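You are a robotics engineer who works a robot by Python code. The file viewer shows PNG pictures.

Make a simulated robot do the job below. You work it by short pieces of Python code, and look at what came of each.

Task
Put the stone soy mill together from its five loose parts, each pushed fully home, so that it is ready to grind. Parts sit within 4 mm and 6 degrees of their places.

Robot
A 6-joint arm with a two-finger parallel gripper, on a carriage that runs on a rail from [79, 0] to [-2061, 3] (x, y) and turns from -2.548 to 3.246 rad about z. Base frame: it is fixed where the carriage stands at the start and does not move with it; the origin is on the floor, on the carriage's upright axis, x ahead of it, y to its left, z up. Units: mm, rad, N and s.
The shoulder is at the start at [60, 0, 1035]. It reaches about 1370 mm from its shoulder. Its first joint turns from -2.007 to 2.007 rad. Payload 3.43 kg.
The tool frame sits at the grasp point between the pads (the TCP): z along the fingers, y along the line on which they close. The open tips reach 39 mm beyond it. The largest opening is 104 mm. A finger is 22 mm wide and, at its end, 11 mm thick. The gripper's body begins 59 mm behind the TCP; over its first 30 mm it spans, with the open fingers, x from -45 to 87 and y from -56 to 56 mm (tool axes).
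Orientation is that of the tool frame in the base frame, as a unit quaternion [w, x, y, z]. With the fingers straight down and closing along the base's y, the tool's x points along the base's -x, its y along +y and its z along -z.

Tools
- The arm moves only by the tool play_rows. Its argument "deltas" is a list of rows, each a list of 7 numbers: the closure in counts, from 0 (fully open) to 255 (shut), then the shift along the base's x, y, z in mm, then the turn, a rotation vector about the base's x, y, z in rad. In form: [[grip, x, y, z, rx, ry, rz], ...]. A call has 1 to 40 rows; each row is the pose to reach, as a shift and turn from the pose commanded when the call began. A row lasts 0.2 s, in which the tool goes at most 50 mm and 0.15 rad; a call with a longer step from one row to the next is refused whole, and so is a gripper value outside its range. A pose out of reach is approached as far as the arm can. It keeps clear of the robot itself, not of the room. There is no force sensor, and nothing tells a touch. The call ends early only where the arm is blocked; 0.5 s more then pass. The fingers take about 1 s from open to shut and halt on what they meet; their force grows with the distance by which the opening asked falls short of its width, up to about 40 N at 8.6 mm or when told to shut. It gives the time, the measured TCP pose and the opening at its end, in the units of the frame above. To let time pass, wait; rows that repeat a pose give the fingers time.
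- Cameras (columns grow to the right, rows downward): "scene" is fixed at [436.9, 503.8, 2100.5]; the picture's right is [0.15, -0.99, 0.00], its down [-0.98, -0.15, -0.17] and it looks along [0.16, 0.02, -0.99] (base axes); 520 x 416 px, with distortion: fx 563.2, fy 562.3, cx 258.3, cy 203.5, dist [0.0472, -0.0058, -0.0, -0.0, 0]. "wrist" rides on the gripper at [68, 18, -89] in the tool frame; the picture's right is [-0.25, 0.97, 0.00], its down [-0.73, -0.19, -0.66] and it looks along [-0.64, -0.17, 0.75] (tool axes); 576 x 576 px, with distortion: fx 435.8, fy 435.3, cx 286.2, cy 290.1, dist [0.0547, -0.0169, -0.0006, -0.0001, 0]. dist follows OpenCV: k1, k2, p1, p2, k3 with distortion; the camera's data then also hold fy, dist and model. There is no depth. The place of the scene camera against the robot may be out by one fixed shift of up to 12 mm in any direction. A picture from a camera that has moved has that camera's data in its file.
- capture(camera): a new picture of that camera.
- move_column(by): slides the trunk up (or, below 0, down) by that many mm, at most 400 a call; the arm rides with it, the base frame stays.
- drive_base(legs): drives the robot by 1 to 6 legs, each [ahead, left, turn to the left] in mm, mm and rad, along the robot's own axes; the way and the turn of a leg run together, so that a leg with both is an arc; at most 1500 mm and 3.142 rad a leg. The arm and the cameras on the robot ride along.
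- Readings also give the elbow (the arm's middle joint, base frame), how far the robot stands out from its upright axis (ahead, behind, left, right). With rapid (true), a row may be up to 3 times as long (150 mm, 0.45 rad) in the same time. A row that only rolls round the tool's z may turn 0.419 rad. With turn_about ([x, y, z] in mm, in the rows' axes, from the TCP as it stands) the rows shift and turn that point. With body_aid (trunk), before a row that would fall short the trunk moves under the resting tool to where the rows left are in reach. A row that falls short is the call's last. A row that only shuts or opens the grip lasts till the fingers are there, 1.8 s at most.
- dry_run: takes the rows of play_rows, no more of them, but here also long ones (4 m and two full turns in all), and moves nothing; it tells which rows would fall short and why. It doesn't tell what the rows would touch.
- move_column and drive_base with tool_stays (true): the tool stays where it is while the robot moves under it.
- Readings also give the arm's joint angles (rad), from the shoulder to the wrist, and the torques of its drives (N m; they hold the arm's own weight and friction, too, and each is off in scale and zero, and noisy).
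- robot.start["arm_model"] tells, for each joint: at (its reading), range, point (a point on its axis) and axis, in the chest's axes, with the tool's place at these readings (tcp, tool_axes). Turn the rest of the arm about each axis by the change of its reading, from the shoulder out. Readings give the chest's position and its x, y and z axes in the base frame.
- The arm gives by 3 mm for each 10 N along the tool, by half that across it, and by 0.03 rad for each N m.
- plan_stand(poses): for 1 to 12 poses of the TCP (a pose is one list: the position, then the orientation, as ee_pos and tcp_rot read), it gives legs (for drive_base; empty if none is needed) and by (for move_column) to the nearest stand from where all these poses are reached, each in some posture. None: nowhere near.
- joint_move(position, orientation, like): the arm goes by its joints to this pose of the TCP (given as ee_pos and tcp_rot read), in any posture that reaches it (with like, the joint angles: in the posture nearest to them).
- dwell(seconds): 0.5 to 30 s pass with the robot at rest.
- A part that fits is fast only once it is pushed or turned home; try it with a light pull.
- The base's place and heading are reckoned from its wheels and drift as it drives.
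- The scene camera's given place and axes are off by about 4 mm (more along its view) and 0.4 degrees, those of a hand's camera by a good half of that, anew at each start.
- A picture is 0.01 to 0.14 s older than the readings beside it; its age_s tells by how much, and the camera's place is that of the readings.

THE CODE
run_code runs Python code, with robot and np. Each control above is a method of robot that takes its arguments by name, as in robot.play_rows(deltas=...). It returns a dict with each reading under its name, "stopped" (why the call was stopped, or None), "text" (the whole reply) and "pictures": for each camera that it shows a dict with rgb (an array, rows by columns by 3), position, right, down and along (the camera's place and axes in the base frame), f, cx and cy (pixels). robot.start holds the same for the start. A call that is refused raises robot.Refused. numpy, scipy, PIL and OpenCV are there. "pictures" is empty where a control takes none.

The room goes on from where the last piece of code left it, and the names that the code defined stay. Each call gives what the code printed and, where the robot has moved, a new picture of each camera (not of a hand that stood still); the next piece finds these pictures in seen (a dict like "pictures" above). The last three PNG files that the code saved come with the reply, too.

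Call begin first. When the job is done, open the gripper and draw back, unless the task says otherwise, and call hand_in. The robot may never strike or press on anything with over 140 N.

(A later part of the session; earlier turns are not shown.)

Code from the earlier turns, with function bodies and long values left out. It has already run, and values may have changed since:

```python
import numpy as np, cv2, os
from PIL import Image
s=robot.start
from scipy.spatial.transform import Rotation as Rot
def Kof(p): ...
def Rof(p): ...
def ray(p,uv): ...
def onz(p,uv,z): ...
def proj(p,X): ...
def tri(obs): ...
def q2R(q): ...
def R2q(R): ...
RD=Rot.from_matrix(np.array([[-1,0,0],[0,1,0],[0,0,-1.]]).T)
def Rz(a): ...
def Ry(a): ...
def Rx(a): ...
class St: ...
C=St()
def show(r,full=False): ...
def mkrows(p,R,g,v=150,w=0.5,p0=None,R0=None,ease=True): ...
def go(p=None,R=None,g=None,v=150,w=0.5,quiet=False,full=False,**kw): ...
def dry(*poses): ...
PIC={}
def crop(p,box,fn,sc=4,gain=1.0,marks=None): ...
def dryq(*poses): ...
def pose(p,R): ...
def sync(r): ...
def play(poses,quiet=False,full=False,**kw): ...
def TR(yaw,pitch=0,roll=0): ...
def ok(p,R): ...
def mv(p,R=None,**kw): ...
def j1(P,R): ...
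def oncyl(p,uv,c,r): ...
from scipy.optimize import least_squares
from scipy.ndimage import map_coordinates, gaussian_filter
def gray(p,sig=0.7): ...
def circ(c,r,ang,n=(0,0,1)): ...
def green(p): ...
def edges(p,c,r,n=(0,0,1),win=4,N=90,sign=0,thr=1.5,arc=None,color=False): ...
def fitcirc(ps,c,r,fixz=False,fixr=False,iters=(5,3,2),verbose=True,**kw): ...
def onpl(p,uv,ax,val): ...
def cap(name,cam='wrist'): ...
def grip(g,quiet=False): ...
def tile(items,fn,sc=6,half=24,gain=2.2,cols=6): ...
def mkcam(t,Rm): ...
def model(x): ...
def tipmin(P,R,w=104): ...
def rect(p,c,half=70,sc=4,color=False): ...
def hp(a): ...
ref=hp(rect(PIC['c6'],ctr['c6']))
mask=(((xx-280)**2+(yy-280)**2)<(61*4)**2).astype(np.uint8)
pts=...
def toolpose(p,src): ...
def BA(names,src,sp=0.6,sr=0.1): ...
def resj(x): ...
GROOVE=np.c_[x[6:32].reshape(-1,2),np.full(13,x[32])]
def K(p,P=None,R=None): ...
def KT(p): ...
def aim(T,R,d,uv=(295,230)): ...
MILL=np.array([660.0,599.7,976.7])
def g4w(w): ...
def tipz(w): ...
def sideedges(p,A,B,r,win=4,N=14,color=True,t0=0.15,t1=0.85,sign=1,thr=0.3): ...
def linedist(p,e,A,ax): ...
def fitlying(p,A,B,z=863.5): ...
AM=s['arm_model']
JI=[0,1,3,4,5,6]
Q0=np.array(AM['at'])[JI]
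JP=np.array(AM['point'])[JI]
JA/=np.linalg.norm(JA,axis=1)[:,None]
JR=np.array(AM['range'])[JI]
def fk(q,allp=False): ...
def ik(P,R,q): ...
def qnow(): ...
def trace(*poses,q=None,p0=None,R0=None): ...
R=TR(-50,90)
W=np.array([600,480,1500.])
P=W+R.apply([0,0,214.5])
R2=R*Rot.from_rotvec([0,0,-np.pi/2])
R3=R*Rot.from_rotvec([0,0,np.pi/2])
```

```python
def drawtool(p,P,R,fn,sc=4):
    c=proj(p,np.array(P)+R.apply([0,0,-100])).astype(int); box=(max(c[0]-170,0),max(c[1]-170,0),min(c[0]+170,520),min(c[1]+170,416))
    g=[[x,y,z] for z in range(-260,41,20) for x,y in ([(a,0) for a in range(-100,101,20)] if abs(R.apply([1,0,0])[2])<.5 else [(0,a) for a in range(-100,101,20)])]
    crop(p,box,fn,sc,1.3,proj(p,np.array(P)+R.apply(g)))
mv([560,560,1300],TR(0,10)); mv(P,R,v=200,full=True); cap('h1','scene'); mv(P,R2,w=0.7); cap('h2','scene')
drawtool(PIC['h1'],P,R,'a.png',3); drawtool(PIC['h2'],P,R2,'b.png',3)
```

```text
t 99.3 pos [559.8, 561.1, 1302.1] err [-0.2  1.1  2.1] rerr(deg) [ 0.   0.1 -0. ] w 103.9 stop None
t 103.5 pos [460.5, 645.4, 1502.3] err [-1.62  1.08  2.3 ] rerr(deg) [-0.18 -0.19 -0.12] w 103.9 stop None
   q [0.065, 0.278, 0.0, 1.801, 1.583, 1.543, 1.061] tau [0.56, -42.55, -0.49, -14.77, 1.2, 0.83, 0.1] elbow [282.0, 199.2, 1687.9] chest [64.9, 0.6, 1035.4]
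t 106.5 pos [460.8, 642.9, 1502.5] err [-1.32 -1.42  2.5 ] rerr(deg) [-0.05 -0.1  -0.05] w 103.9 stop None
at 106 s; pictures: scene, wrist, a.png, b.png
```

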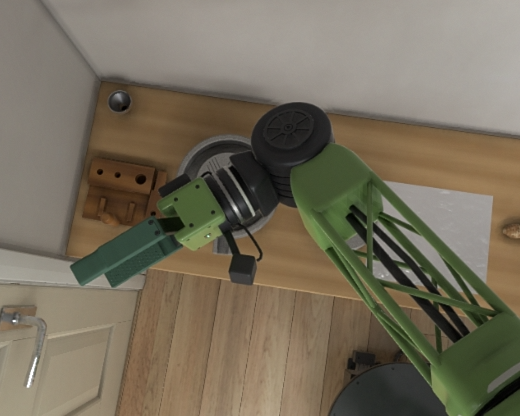

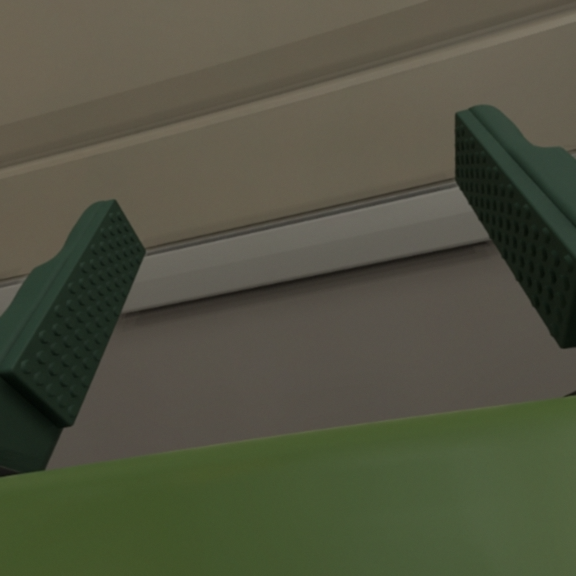

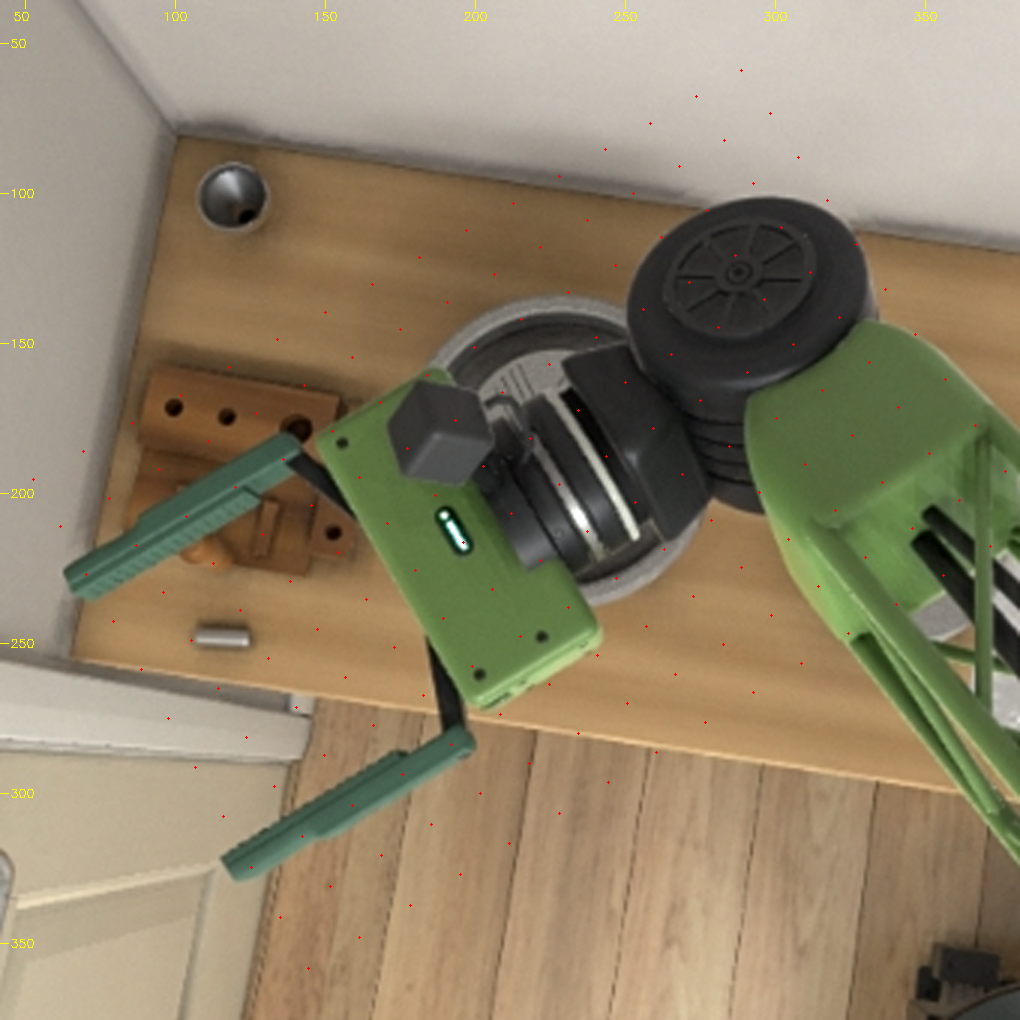

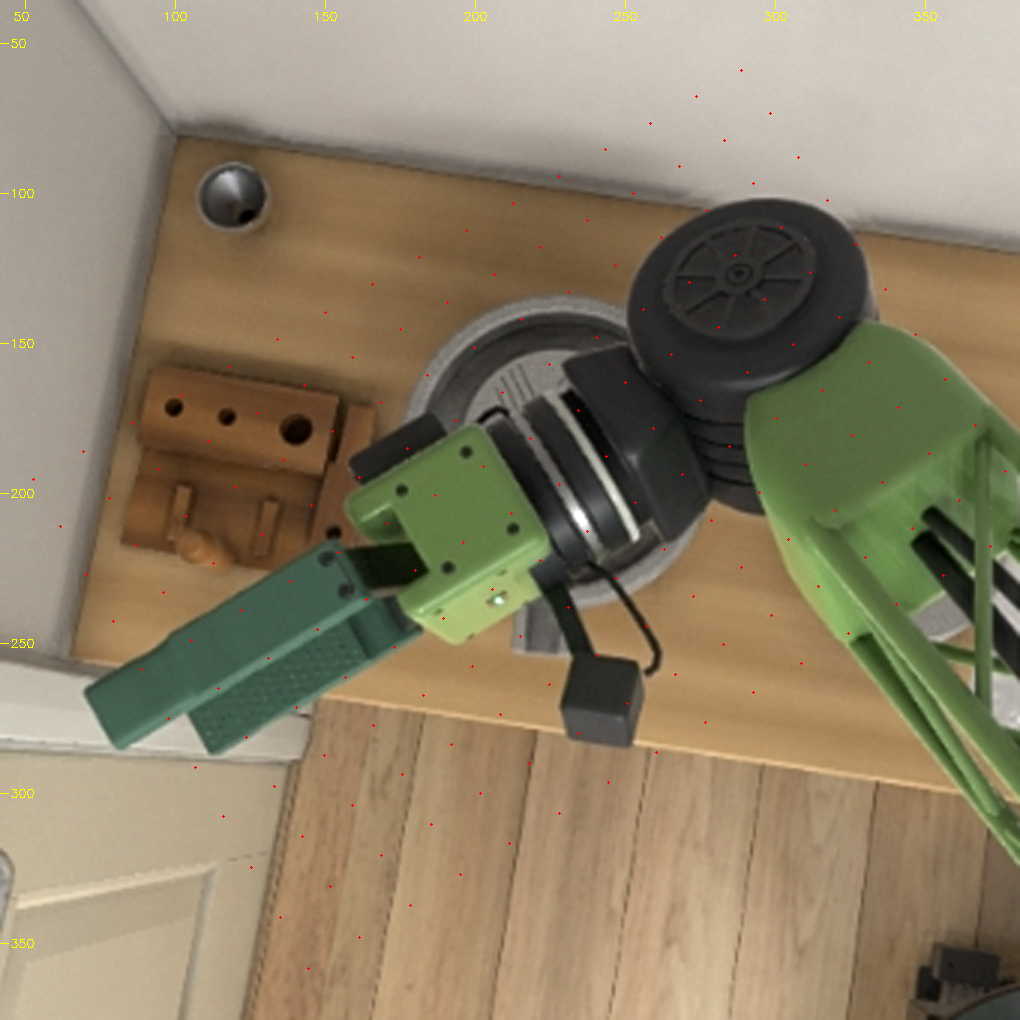

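```python
print('foot',tri([(K('r1'),(134,103)),(K('r3'),(201,209))]),tri([(K('r1'),(108,69)),(K('r3'),(183,184))]))
def pinends(ps,uvs): 
    return [np.mean([onz(p,uv[i],864.3) for p,uv in zip(ps,uvs)],0) for i in (0,1)]
ncol=lambda G_:(G_[...,0]-G_[...,2])/(G_[...,0]+G_[...,2]+4)*100
def fitlying(p,A,B,z=864.3):
    A=np.array([A[0],A[1],z]);B=np.array([B[0],B[1],z])
    for w in (6,3,2):
        e=sideedges(p,A,B,6,win=w,color=ncol)
        def f(x):
            a=np.array([x[0],A[1],z]);b=np.array([x[1],B[1],z]); return linedist(p,e,a,(b-a)/np.linalg.norm(b-a))-x[2]
        so=least_squares(f,[A[0],B[0],6],loss='soft_l1',f_scale=.2); x=so.x; A=np.array([x[0],A[1],z]);B=np.array([x[1],B[1],z])
    print(A,B,'r %.2f'%x[2],len(e),'res %.2f'%np.abs(so.fun).mean()); return A,B
for k in ['q0','q1','q2']: fitlying(K(k),[503.5,809,0],[500,849,0])
Rp=TR(-85,42); u=Rz(95).apply([1,0,0]); V=np.array([503.5,809,0])+7*u; V[2]=859.3; Pp=V-Rp.apply([-10.6,0,22]); print(Pp)
Ri=TR(-20,-48); Pi=MILL+[0,0,70]
q=trace(([560,600,1300],TR(-50,30)),([520,730,1100],TR(-85,42)),(Pp+[0,0,100],Rp),(Pp,Rp),(Pp+[0,-30,200],Rp),([600,640,1100],TR(-40,-10)),(Pi,Ri),(Pi-[0,0,50],Ri))
dry(([560,600,1300],TR(-50,30)),([520,730,1100],TR(-85,42)),(Pp+[0,0,100],Rp),(Pp,Rp),(Pp+[0,-30,200],Rp),([600,640,1100],TR(-40,-10)),(Pi,Ri),(Pi-[0,0,50],Ri))
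```

```text
foot (array([591.2 , 676.97, 860.86]), [array([ 0., -0.]), array([-0.,  0.])]) (array([574.18, 657.8 , 860.42]), [array([ 0.7, -0.3]), array([-0.6,  0.3])])
[503.44 809.   864.3 ] [499.73 849.   864.3 ] r 6.21 28 res 0.05
[503.7 809.  864.3] [500.17 849.   864.3 ] r 6.14 28 res 0.04
[503.04 809.   864.3 ] [499.24 849.   864.3 ] r 6.26 28 res 0.04
[503.49 809.16 882.74]
end [0.05 0.35 1.72 0.59 1.12 1.33] min|j5| 1.05 j1 range 0.05 0.09  
end [-0.12  0.53  2.    1.51  0.48  1.04] min|j5| 0.48 j1 range -0.12 0.05  
end [-0.2   0.72  1.94  1.84  0.44  0.75] min|j5| 0.44 j1 range -0.2 -0.12  
end [-0.2   0.84  1.95  2.1   0.5   0.45] min|j5| 0.45 j1 range -0.2 -0.2  
end [-0.18  0.58  1.94  1.54  0.44  1.06] min|j5| 0.44 j1 range -0.2 -0.18  
end [-0.14  0.57  1.76 -0.24  0.84  1.79] min|j5| 0.44 j1 range -0.17 -0.13  
end [-0.2   0.65  1.95 -1.3   0.85  2.4 ] min|j5| 0.78 j1 range -0.2 -0.14  
end [-0.2   0.71  1.97 -1.37  0.83  2.51] min|j5| 0.83 j1 range -0.2 -0.2  
every row is in reach
at 106 s; pictures: scene, wrist
```

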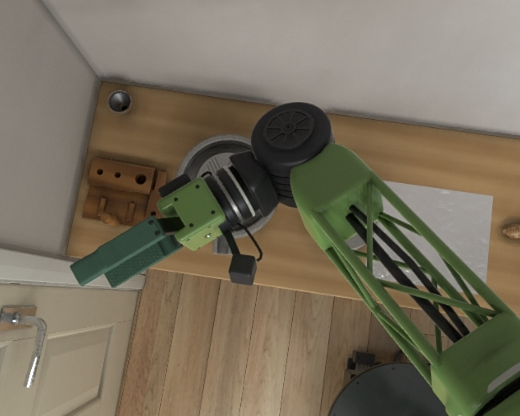

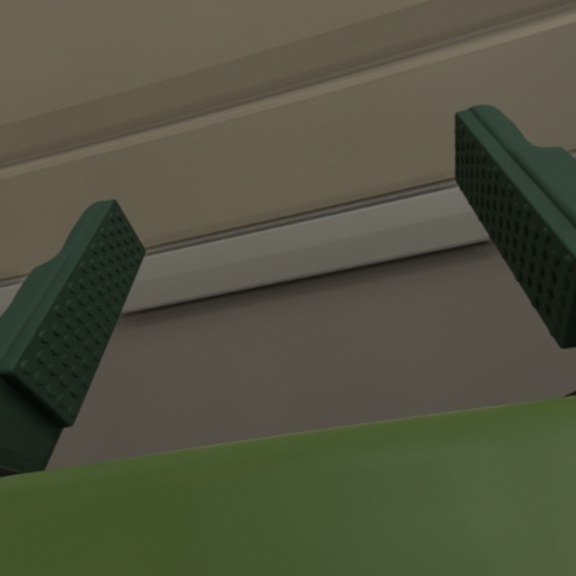

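```python
Rp=TR(-84.7,42); u=Rz(95.3).apply([1,0,0]); V=np.array([503.4,809,0])+7*u; V[2]=859.3; Pp=V-Rp.apply([-10.6,0,22])
mv([560,600,1300],TR(-50,30),g=g4w(26),v=200); mv([520,730,1100],Rp,v=200); mv(Pp+[0,0,100],Rp); mv(Pp+[0,0,25],Rp,v=60,full=True)
p=K(cap('q4')); 
A=np.array([503.4,809,864.3]);B=np.array([499.7,849,864.3])
crop(p,(170,60,390,280),'a.png',5,2.0,proj(p,np.vstack([circ(A,6,np.linspace(0,6.28,30),u),circ(B,6,np.linspace(0,6.28,30),u)])))
```

```text
t 110.8 pos [558.9, 600.5, 1301.1] err [-1.1  0.5  1.1] rerr(deg) [ 0.29 -0.07 -0.06] w 26.4 stop None
t 112.9 pos [518.5, 729.4, 1101.2] err [-1.5 -0.6  1.2] rerr(deg) [-0.35 -0.04 -0.27] w 26.4 stop None
t 114.5 pos [501.5, 810.2, 984.0] err [-1.89  1.04  1.26] rerr(deg) [ 0.23  0.01 -0.09] w 26.4 stop None
t 116.5 pos [503.9, 810.2, 909.5] err [0.51 1.04 1.76] rerr(deg) [ 0.23  0.07 -0.24] w 26.4 stop None
   q [-0.199, 0.808, 0.0, 1.95, 2.037, 0.487, 0.522] tau [-0.14, -67.59, -0.4, -7.89, 0.13, 0.74, 0.24] elbow [397.9, 486.7, 1476.4] chest [64.9, 0.5, 1035.4]
at 117 s; pictures: scene, wrist, a.png
```

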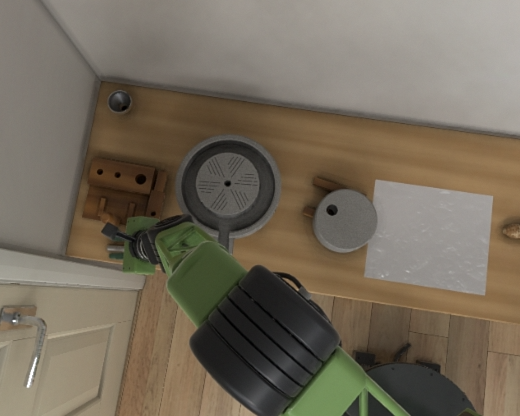

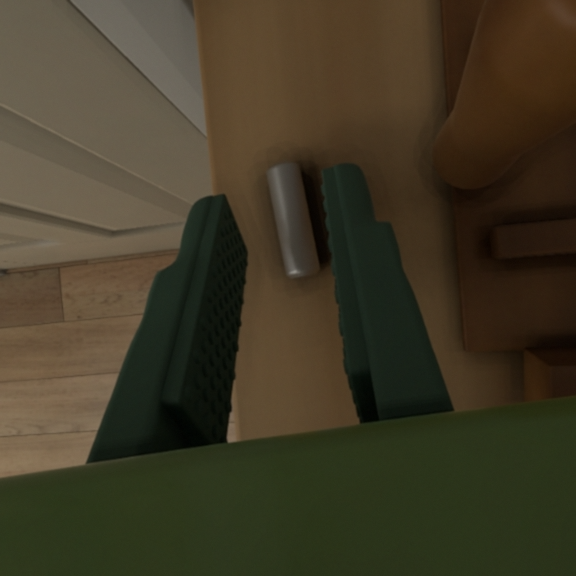

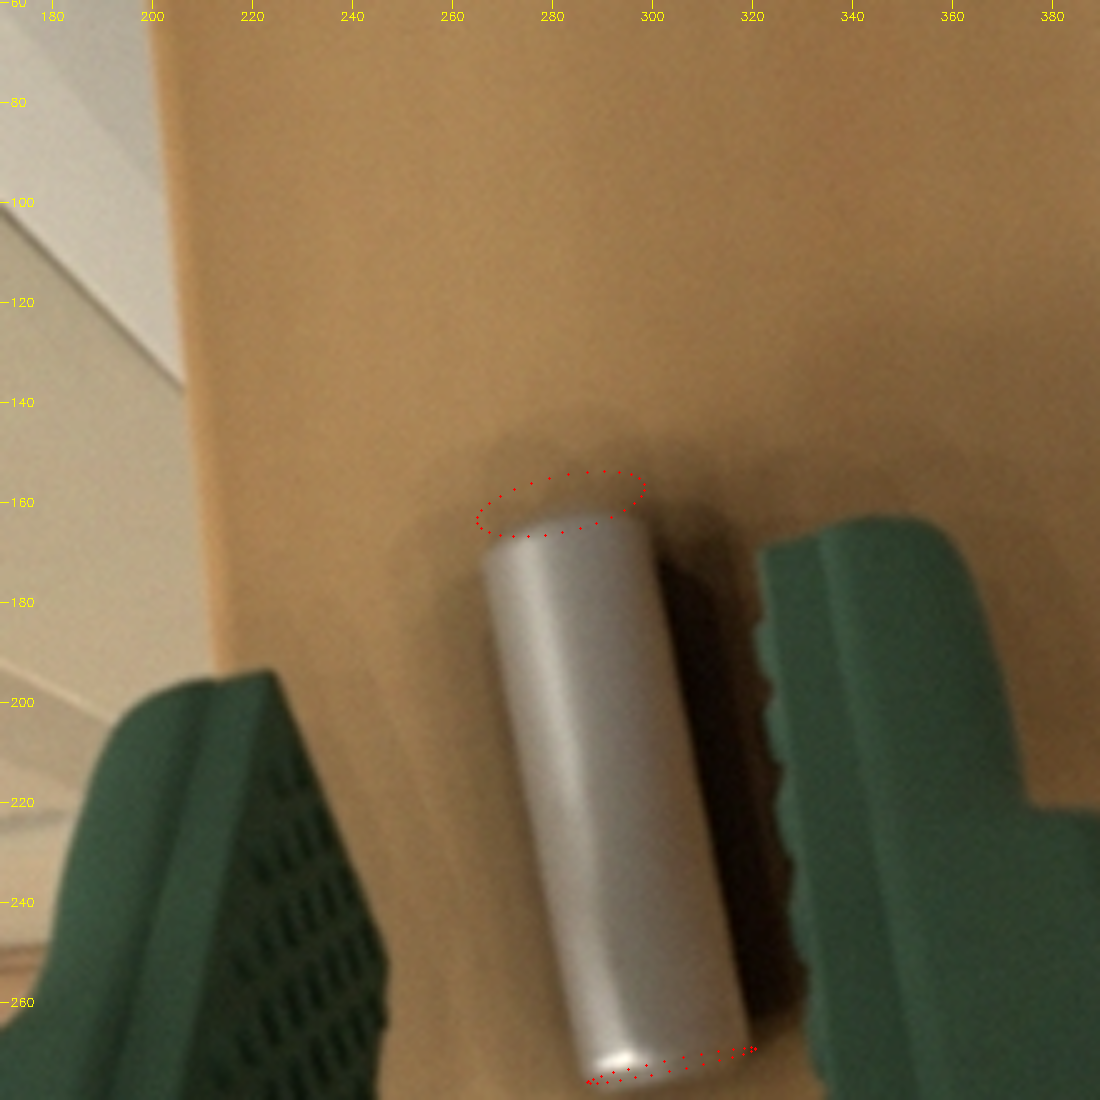

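```python
Pp=Pp-1.2*u
go(Pp+[0,0,8],g=g4w(21),v=40); go(Pp+[0,0,1.2],v=15,full=True); cap('q5')
play([(Pp+[0,0,1.0],Rp,g4w(17)),(Pp+[0,0,.5],Rp,g4w(14)),(Pp,Rp,g4w(11)),(Pp,Rp,g4w(8)),(Pp,Rp,255),(Pp,Rp,255),(Pp,Rp,255)],full=True); cap('q6')
go(Pp+[0,0,30],v=30,full=True); p=cap('q7')
Image.fromarray(np.hstack([crop(PIC[k],(200,110,360,310),None,3,2.0) for k in ['q5','q6','q7']])).save('a.png')
```

```text
t 117.6 pos [503.8, 807.9, 892.3] err [ 0.3  -0.06  1.56] rerr(deg) [ 0.23  0.07 -0.24] w 21.0 stop None
t 118.7 pos [503.4, 807.4, 885.3] err [-0.1  -0.56  1.36] rerr(deg) [ 0.23  0.07 -0.24] w 21.0 stop None
   q [-0.197, 0.84, 0.0, 1.955, 2.093, 0.504, 0.457] tau [0.9, -68.73, -0.32, -6.98, 0.05, 0.67, 0.28] elbow [406.1, 497.8, 1461.9] chest [64.8, 0.5, 1035.4]
t 120.5 pos [501.5, 807.0, 884.7] err [-2.   -0.96  1.96] rerr(deg) [ 0.23  0.07 -0.24] w 11.7 stop None
   q [-0.199, 0.841, 0.0, 1.957, 2.1, 0.506, 0.449] tau [-0.06, -68.37, -0.84, -7.18, 0.09, 0.95, 0.25] elbow [403.9, 500.1, 1458.6] chest [64.8, 0.5, 1035.4]
t 122.0 pos [503.6, 807.8, 913.7] err [ 0.1  -0.16  0.96] rerr(deg) [ 0.23  0.01 -0.09] w 11.7 stop None
   q [-0.197, 0.801, 0.0, 1.953, 2.03, 0.487, 0.527] tau [0.78, -66.67, -1.08, -8.14, 0.12, 0.93, 0.21] elbow [396.6, 483.3, 1480.7] chest [64.8, 0.5, 1035.4]
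at 122 s; pictures: scene, wrist, a.png
```

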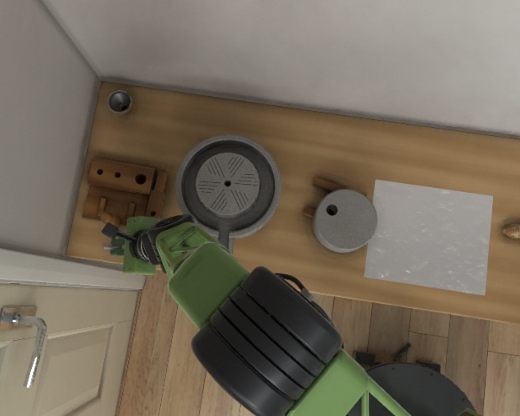

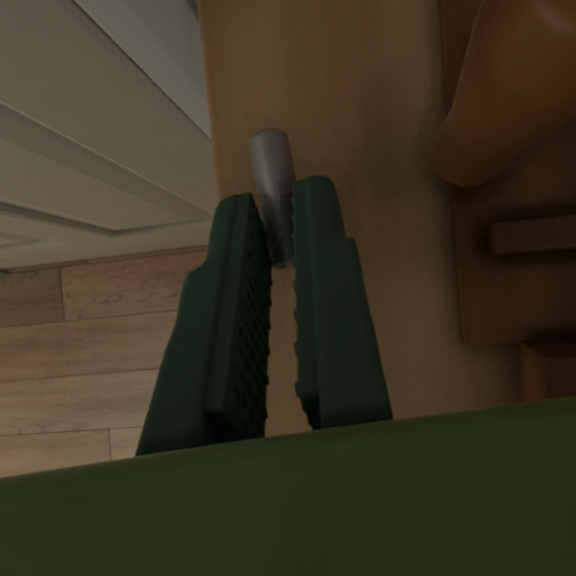

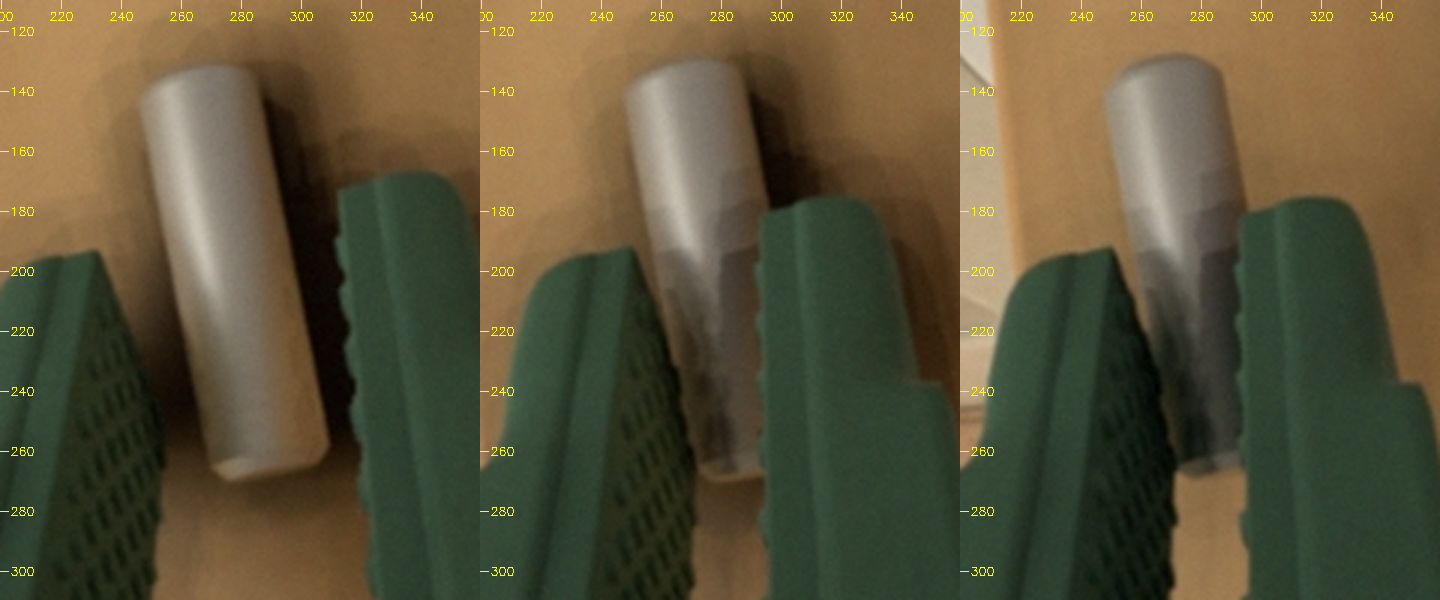

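```python
def cylsil(p,A,B,r,ch=1.5):
    ax=(B-A)/np.linalg.norm(B-A); an=np.linspace(0,2*np.pi,120,endpoint=False)
    X=np.vstack([circ(A,r-ch,an,ax),circ(A+ch*ax,r,an,ax),circ(B-ch*ax,r,an,ax),circ(B,r-ch,an,ax)])
    return cv2.convexHull(proj(p,X).astype(np.float32)).reshape(-1,2)
def sdist(H,e): return np.array([cv2.pointPolygonTest(H.reshape(-1,1,2),(float(a),float(b)),True) for a,b in e])
def hulledges(p,H,win,colf,step=3,thr=0.5,mask=True):
    g=colf(gray(p)); M=green(p) if mask else np.zeros(g.shape,bool); Hc=np.vstack([H,H[:1]]).astype(float); L=np.r_[0,np.cumsum(np.linalg.norm(np.diff(Hc,axis=0),axis=1))]
    f=lambda t:np.c_[np.interp(t%L[-1],L,Hc[:,0]),np.interp(t%L[-1],L,Hc[:,1])]
    t=np.arange(0,L[-1],step); a=f(t); tt=f(t+1.5)-f(t-1.5); tt/=np.linalg.norm(tt,axis=1)[:,None]; nn=np.c_[tt[:,1],-tt[:,0]]; nn*=np.sign(((a-a.mean(0))*nn).sum(1))[:,None]
    ss=np.arange(-win,win+.01,.25); out=[]
    for ai,ni,ti in zip(a,nn,tt):
        if not(6<ai[0]<g.shape[1]-6 and 6<ai[1]<g.shape[0]-6) or M[int(ai[1]),int(ai[0])]: continue
        pr=sum(map_coordinates(g,(ai+ss[:,None]*ni+k*ti).T[::-1],order=1) for k in (-1,0,1))/3
        d=np.gradient(gaussian_filter(pr,2),.25); i=np.argmax(d)
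        if 0<i<len(ss)-1 and d[i]>thr: out.append(ai+(ss[i]+.125*(d[i-1]-d[i+1])/(d[i-1]-2*d[i]+d[i+1]))*ni)
    return np.array(out)
def pinhand(k,x0,fy=True):
    p=KT(PIC[k]); x=np.array(x0,float)
    def AB(x):
        d=np.array([np.sin(np.radians(x[2])),0,np.cos(np.radians(x[2]))]); B=np.array([x[0],x[3],x[1]]); return B-x[5]*d,B
    for w in (5,3,2):
        e=hulledges(p,cylsil(p,*AB(x),x[4]),w,ncol)
        so=least_squares(lambda x:np.r_[sdist(cylsil(p,*AB(x),x[4]),e),(x[3]-x0[3])/0.03,(x[4]-x0[4])/0.01,(x[5]-x0[5])/0.05],x,loss='soft_l1',f_scale=.4,diff_step=None,x_scale=1,jac=lambda x:None) if False else None
        fun=lambda x:np.r_[sdist(cylsil(p,*AB(x),x[4]),e),(x[3]-x0[3])/0.03,(x[4]-x0[4])/0.01,(x[5]-x0[5])/0.05]
        jac=lambda x:np.array([(fun(x+h)-fun(x-h))/0.04 for h in np.eye(6)*0.02]).T
        so=least_squares(fun,x,jac,loss='soft_l1',f_scale=.4); x=so.x
    print(k,'free end x,z %.2f %.2f angle %.1f y %.2f r %.2f L %.2f'%tuple(x),'res %.2f'%np.abs(so.fun).mean(),len(e)); return x,crop(p,(220,110,340,290),None,4,2.0,np.vstack([e,cylsil(p,*AB(x),x[4])]))
Bt=Rp.inv().apply(np.array([499.85,847.6,864.3])-Pp); print(Bt)
o=[pinhand(k,[Bt[0],Bt[2],48,0,6.1,40]) for k in ['q5','q6','q7']]
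Image.fromarray(np.hstack([a[1] for a in o])).save('a.png')
```

```text
[17.24  0.03 40.34]
q5 free end x,z 16.74 41.43 angle 47.9 y -0.70 r 6.10 L 39.38 res 0.55 114
q6 free end x,z 17.19 41.08 angle 47.8 y -0.02 r 6.10 L 39.96 res 0.41 79
q7 free end x,z 16.17 44.45 angle 50.0 y -0.80 r 6.10 L 40.00 res 0.89 71
at 122 s; pictures: a.png
```

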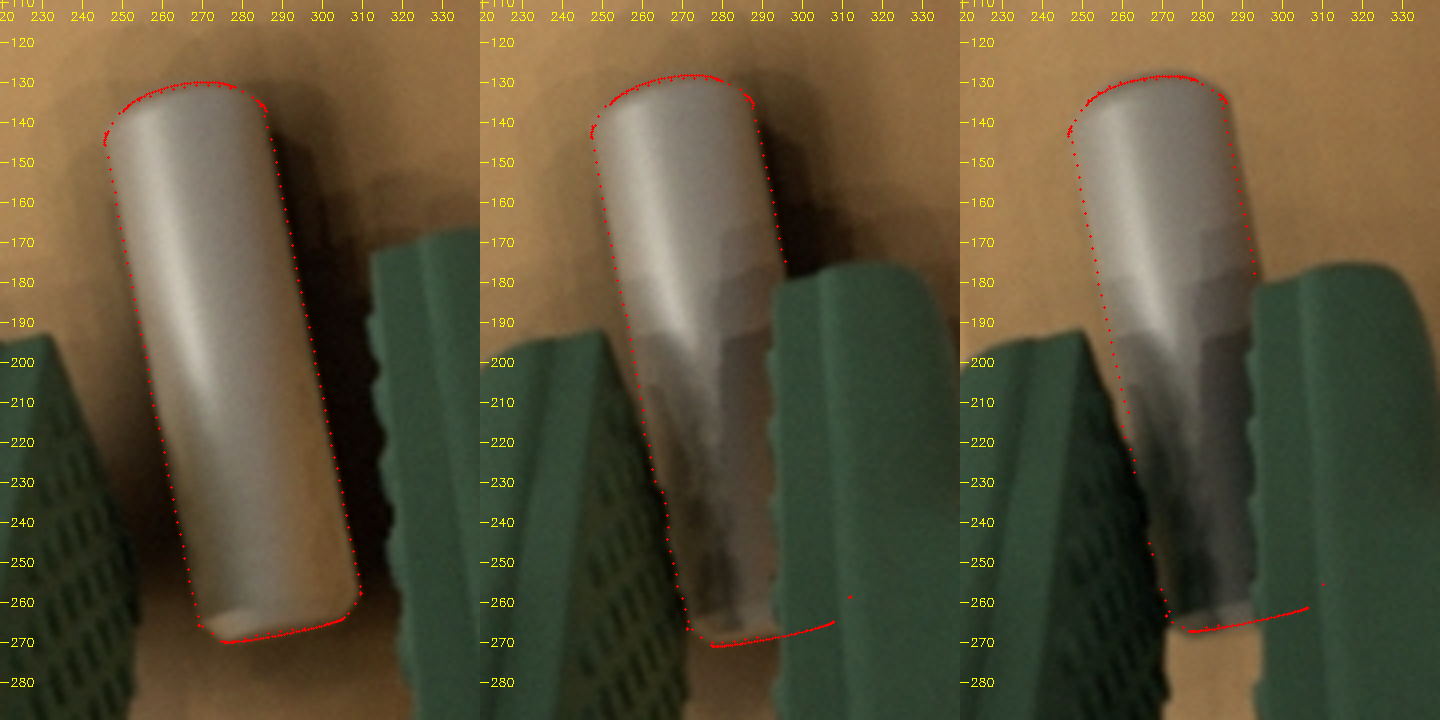

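```python
R2=TR(-50,90)*Rot.from_rotvec([0,0,-np.pi/2]); P=np.array([510,540,1760.])
path=[(Pp+[0,-30,200],Rp),([560,600,1300],TR(-50,40)),(P,R2)]
trace(*path); dry(*path)
for a,b in path: mv(a,b,v=180)
p=cap('h3','scene'); cap('q8')
c=proj(p,P+R2.apply([5,0,20])).astype(int); print(c)
crop(p,(c[0]-60,c[1]-60,c[0]+60,c[1]+60),'a.png',8,1.3)
```

```text
end [-0.17  0.58  1.94  1.53  0.44  1.05] min|j5| 0.44 j1 range -0.2 -0.17  
end [0.1  0.36 1.76 0.78 1.16 1.19] min|j5| 0.47 j1 range -0.16 0.1  
end [0.24 0.19 1.36 1.57 1.72 0.02] min|j5| 1.17 j1 range 0.1 0.24  
every row is in reach
t 123.7 pos [502.0, 777.8, 1082.9] err [-1.5  -0.16  0.16] rerr(deg) [ 0.15  0.08 -0.06] w 11.7 stop None
t 126.1 pos [559.2, 599.4, 1300.5] err [-0.8 -0.6  0.5] rerr(deg) [ 0.02 -0.26 -0.15] w 11.7 stop None
t 130.5 pos [509.8, 541.6, 1761.6] err [-0.2  1.6  1.6] rerr(deg) [0.2  0.16 0.1 ] w 11.7 stop None
[194 194]
at 130 s; pictures: scene, wrist, a.png
```

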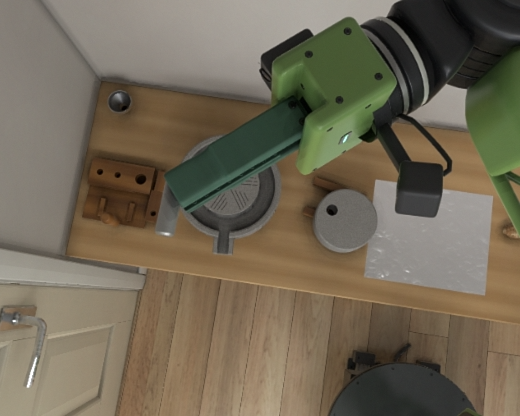

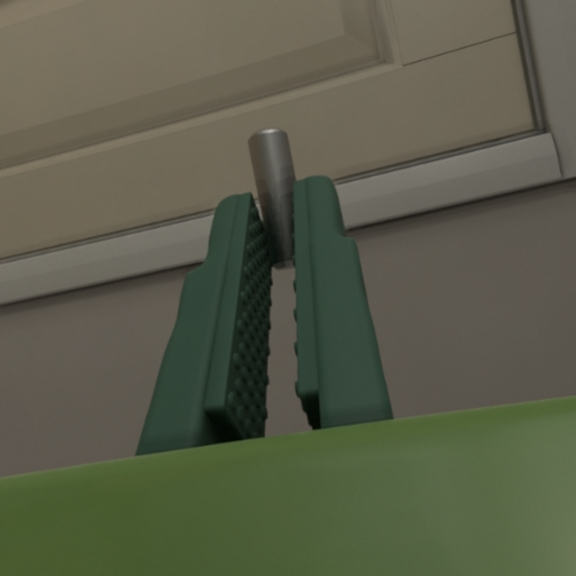

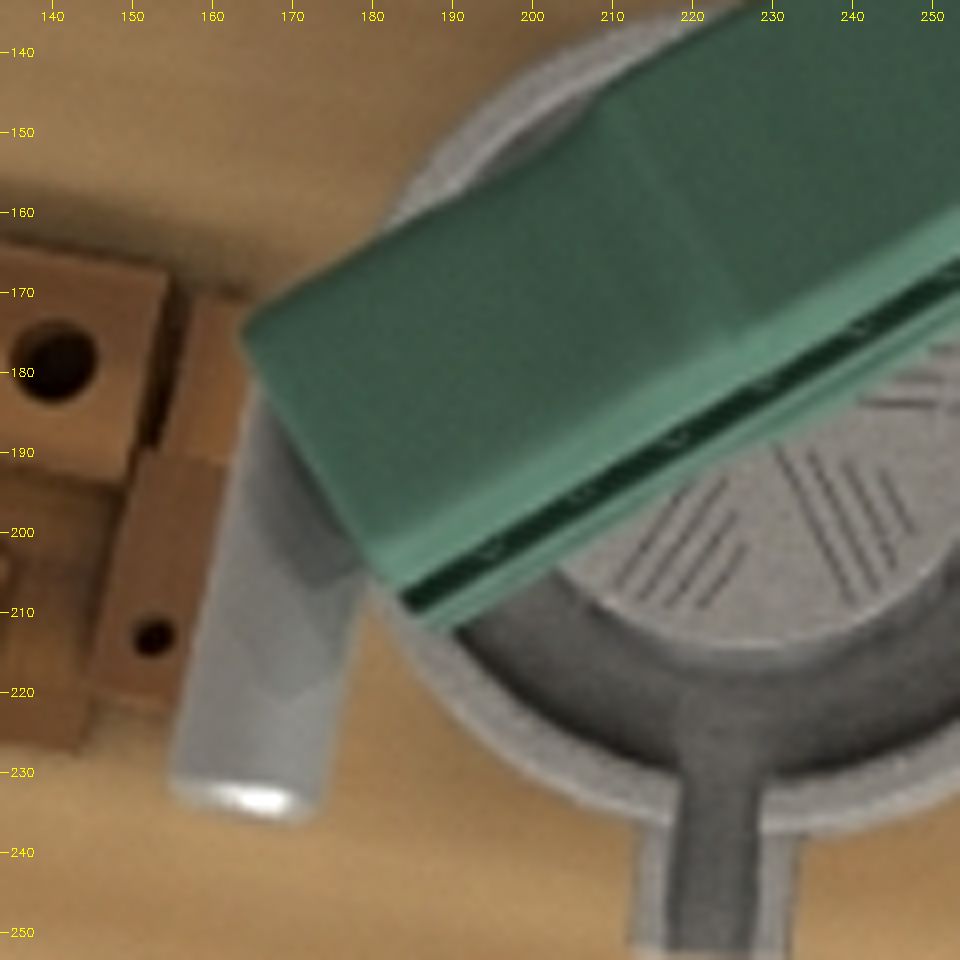

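```python
p=PIC['h3']
pt=dict(p); pt['position']=R2.inv().apply(p['position']-P); pt['right'],pt['down'],pt['along']=(R2.inv().as_matrix()@Rof(p)).T
print('scene cam in tool',pt['position'])
sg=np.sign(pt['position'][1])
print('pad corners',onpl(pt,(183.3,208.3),1,sg*6.6),onpl(pt,(188,212.8),1,-sg*10),onpl(pt,(163.5,175.5),1,sg*12),'gap line',onpl(pt,(186,209),1,0),onpl(pt,(253,167.5),1,0))
print('pin end',onpl(pt,(164,234.5),1,0))
B0=onpl(pt,(164,234.5),1,0); d0=np.array([np.sin(np.radians(48)),0,np.cos(np.radians(48))])
xx=np.array([B0[0],48,6.])
for w in (4,2,2):
    d=np.array([np.sin(np.radians(xx[1])),0,np.cos(np.radians(xx[1]))]); B=np.array([xx[0],0,B0[2]])
    e=sideedges(pt,B-30*d,B,6,win=w,N=30,color=ncol,t0=0.1,t1=0.9,thr=1.5)
    so=least_squares(lambda x:linedist(pt,e,np.array([x[0],0,B0[2]]),np.array([np.sin(np.radians(x[1])),0,np.cos(np.radians(x[1]))]))-x[2],xx,loss='soft_l1',f_scale=.1); xx=so.x; print(xx,len(e),np.abs(so.fun).mean())
crop(p,(134,134,254,254),'a.png',8,1.3,e)
x,im=pinhand('q8',[17,41,48,0,6.1,40]); Image.fromarray(im).save('b.png')
```

```text
scene cam in tool [ 79.27 340.5   19.26]
pad corners [10.2   6.6  29.74] [ 10.79 -10.    29.18] [-11.96  12.    29.63] gap line [10.07  0.   28.76] [  9.2    0.   -19.78]
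pin end [16.67  0.   48.02]
[16.13 48.24  6.17] 45 0.08673437197657055
[16.12 48.24  6.16] 46 0.04399333522862352
[16.12 48.24  6.16] 46 0.044162684555895886
q8 free end x,z 21.29 32.97 angle 60.7 y -0.00 r 6.10 L 40.00 res 0.36 26
at 130 s; pictures: a.png, b.png
```

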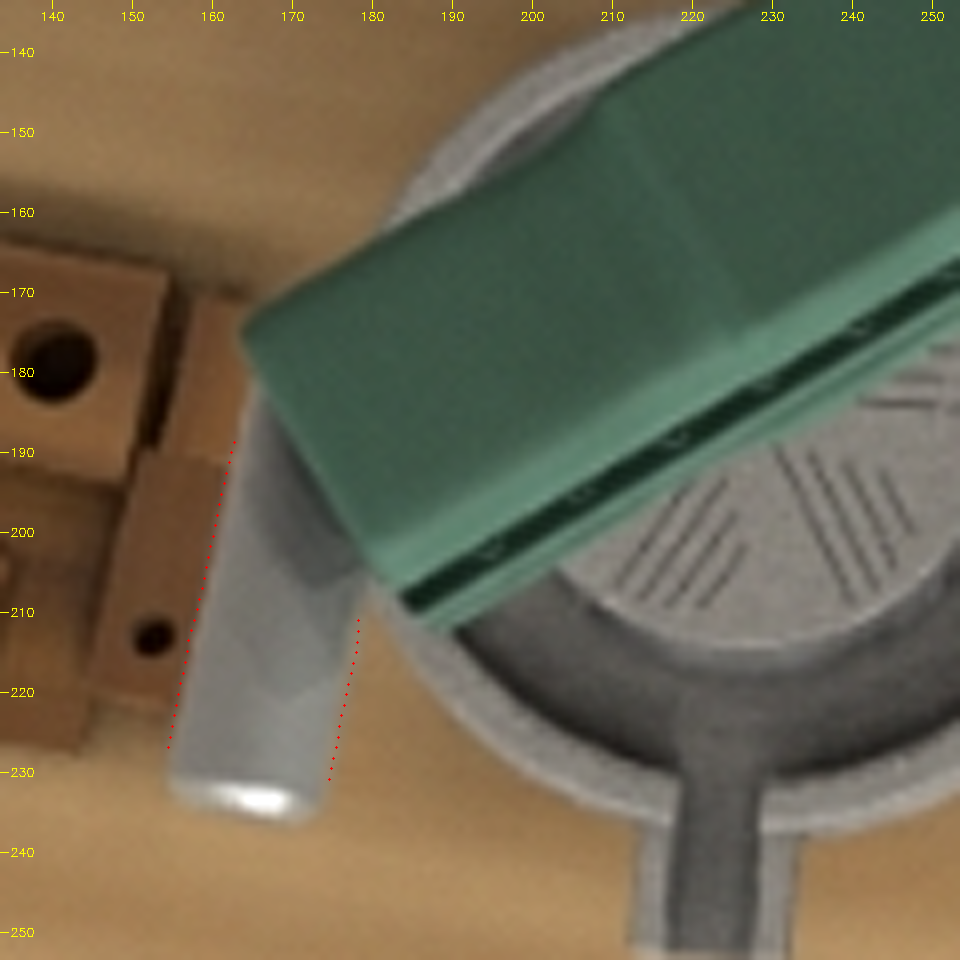

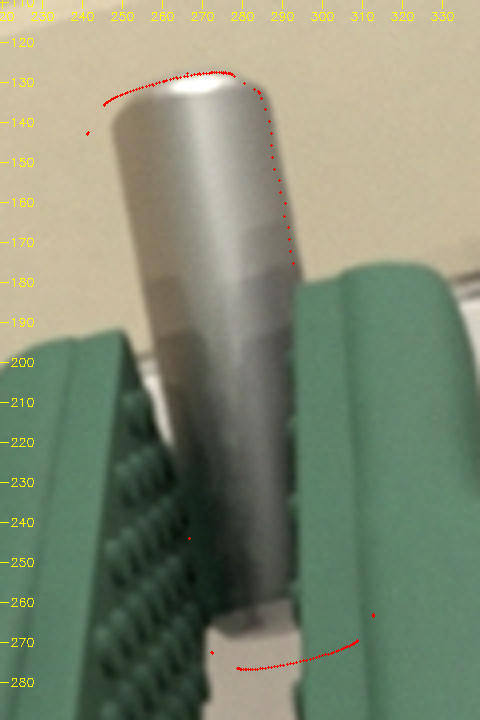

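```python
Bt=np.array([17.0,0,40.6]); Ri=TR(-20,-47.8)
def pinpose(h,dx=(0,0)): return MILL+[dx[0],dx[1],h]-Ri.apply(Bt)
path=[([560,600,1300],TR(-50,30)),([600,640,1150],TR(-40,-10)),(pinpose(60),Ri)]
trace(*path); dry(*path,(pinpose(-20),Ri))
for a,b in path: mv(a,b,v=180)
mv(pinpose(20),Ri,v=50); cap('i0'); mv(pinpose(8),Ri,v=20,full=True); p=K(cap('i1'))
for k in ['i0','i1']: c,r_,E=fitcirc([K(k)],MILL-[0,0,0.9],6.4,fixz=True,sign=1,iters=(4,3,2),arc=(60,260))
an=np.linspace(0,6.28,40)
crop(p,(200,60,340,200),'a.png',7,2.0,proj(p,np.vstack([circ(MILL-[0,0,0.9],6.4,an),circ(MILL+[0,0,9.5],6,an),circ(MILL+[0,0,25],6,an)])))
```

```text
end [0.05 0.35 1.73 0.59 1.12 1.33] min|j5| 1.12 j1 range 0.05 0.24  
end [-0.14  0.52  1.71 -0.22  0.92  1.76] min|j5| 0.92 j1 range -0.14 0.04  
end [-0.22  0.61  1.94 -1.24  0.87  2.34] min|j5| 0.83 j1 range -0.22 -0.14  
every row is in reach
t 135.2 pos [558.9, 600.0, 1300.9] err [-1.1  0.   0.9] rerr(deg) [ 0.27 -0.06 -0.16] w 11.7 stop None
t 137.5 pos [598.1, 639.6, 1152.5] err [-1.9 -0.4  2.5] rerr(deg) [-0.06 -0.11 -0.03] w 11.7 stop None
t 139.8 pos [642.0, 605.7, 1076.9] err [-0.47 -0.38  0.33] rerr(deg) [0.11 0.01 0.15] w 11.7 stop None
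t 141.1 pos [641.7, 606.1, 1037.8] err [-0.77  0.02  1.23] rerr(deg) [0.11 0.01 0.15] w 11.7 stop None
t 142.3 pos [641.7, 606.6, 1025.9] err [-0.77  0.52  1.33] rerr(deg) [0.17 0.1  0.04] w 11.7 stop None
   q [-0.222, 0.665, 0.0, 1.967, -1.314, 0.845, 2.456] tau [0.92, -61.78, -0.92, -9.86, -0.48, 0.91, 0.14] elbow [352.8, 433.3, 1547.4] chest [64.9, 0.6, 1035.4]
c [661.72 599.05 975.8 ] D 14.32 n [90] mad 0.11
c [661.61 598.81 975.8 ] D 14.40 n [90] mad 0.10
at 142 s; pictures: scene, wrist, a.png
```

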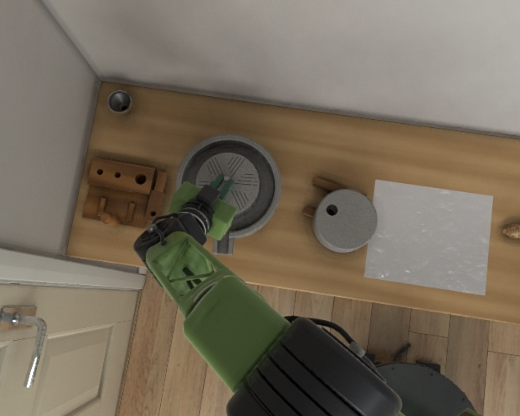

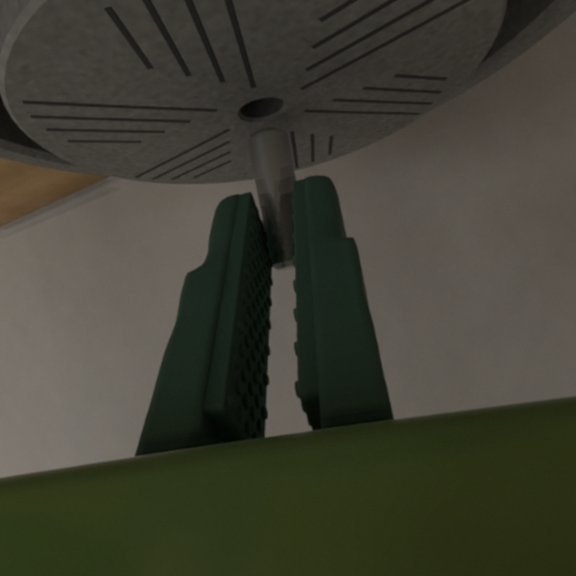

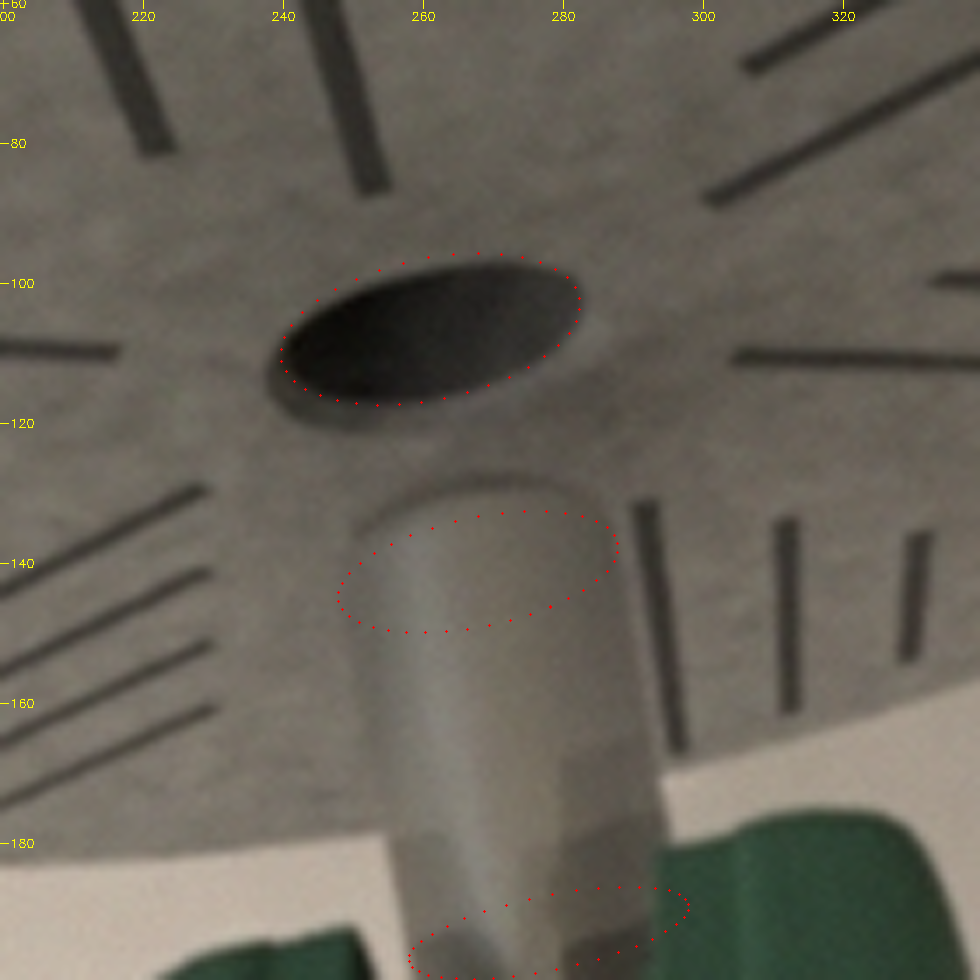

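```python
def millfix(k,verbose=True):
    p=K(k); im=hp(rect(p,MILL)); n=560; xs=(np.arange(n)-n/2)/4; X,Y=np.meshgrid(MILL[0]+xs,MILL[1]+xs)
    uv=proj(p,np.c_[X.ravel(),Y.ravel(),np.full(X.size,MILL[2])]).reshape(n,n,2).astype(np.float32)
    valid=cv2.remap((~green(p)).astype(np.uint8),uv[...,0],uv[...,1],cv2.INTER_NEAREST,borderValue=0); valid=cv2.erode(valid,np.ones((25,25)))*mask
    H=np.eye(3,dtype=np.float32); cc,H=cv2.findTransformECC(ref*mask,im,H,cv2.MOTION_HOMOGRAPHY,(3,200,1e-7),valid,5)
    q=cv2.perspectiveTransform((pts*4+280).reshape(-1,1,2),H.astype(float)).reshape(-1,2); vis=np.array([valid[int(b),int(a)] for a,b in q])>0
    uvq=proj(p,np.c_[(q-280)/4+MILL[:2],np.full(len(q),MILL[2])])
    def f(x): return np.r_[((proj(p,MILL+x[:3]+Rot.from_rotvec(x[3:]).apply(GROOVE-MILL))-uvq)[vis]/0.3).ravel(),np.degrees(x[3:])/0.3]
    so=least_squares(f,np.zeros(6))
    if verbose: print(k,'cc %.2f'%cc,vis.sum(),'mill seen at offset',so.x[:3],np.degrees(so.x[3:]),'res',np.abs(so.fun).mean().round(2))
    return so.x[:3]
for k in ['i0','i1']: off=millfix(k)
```

```text
i0 cc 0.86 11 mill seen at offset [ 0.74 -0.27 -0.32] [-0.04 -0.16  0.23] res 0.26
i1 cc 0.84 12 mill seen at offset [ 0.02 -0.11 -0.04] [-0.08 -0.01  0.02] res 0.35
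at 142 s; pictures: none, as the robot has not moved
```

```python
ims=[]
for i,h in enumerate([1,-2,-5]):
    go(pinpose(h,(0.2,-0.1)),v=10,full=True); k='j%d'%i; cap(k); millfix(k); ims.append(crop(PIC[k],(210,80,350,290),None,3,2.2))
Image.fromarray(np.hstack(ims)).save('a.png')
```

```text
t 143.6 pos [641.2, 606.1, 1019.2] err [-1.47  0.12  1.63] rerr(deg) [0.13 0.11 0.14] w 11.7 stop None
   q [-0.222, 0.674, 0.0, 1.969, -1.323, 0.843, 2.47] tau [0.46, -61.95, 0.1, -9.35, -0.43, 0.93, 0.22] elbow [355.0, 439.5, 1544.2] chest [64.9, 0.6, 1035.4]
j0 cc 0.74 13 mill seen at offset [-0.33 -0.13 -0.21] [ 0.01 -0.06  0.02] res 0.45
t 144.2 pos [641.8, 606.1, 1016.8] err [-0.87  0.12  2.23] rerr(deg) [0.11 0.01 0.15] w 11.7 stop None
   q [-0.222, 0.677, 0.0, 1.97, -1.326, 0.841, 2.475] tau [0.52, -61.58, -0.94, -9.02, -0.63, 0.78, 0.29] elbow [356.8, 439.1, 1544.1] chest [64.8, 0.5, 1035.4]
j1 cc 0.68 12 mill seen at offset [-0.34 -0.11 -0.28] [-0.01 -0.06  0.06] res 0.09
t 145.0 pos [641.9, 606.5, 1013.2] err [-0.77  0.52  1.63] rerr(deg) [0.28 0.09 0.09] w 11.7 stop None
   q [-0.222, 0.681, 0.0, 1.972, -1.332, 0.84, 2.482] tau [0.16, -62.09, -0.93, -9.23, -0.46, 0.88, 0.14] elbow [357.3, 443.1, 1540.1] chest [64.9, 0.6, 1035.4]
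j2 cc 0.66 11 mill seen at offset [-0.3   0.14 -0.19] [ 0.   -0.07  0.12] res 0.14
at 145 s; pictures: scene, wrist, a.png
```

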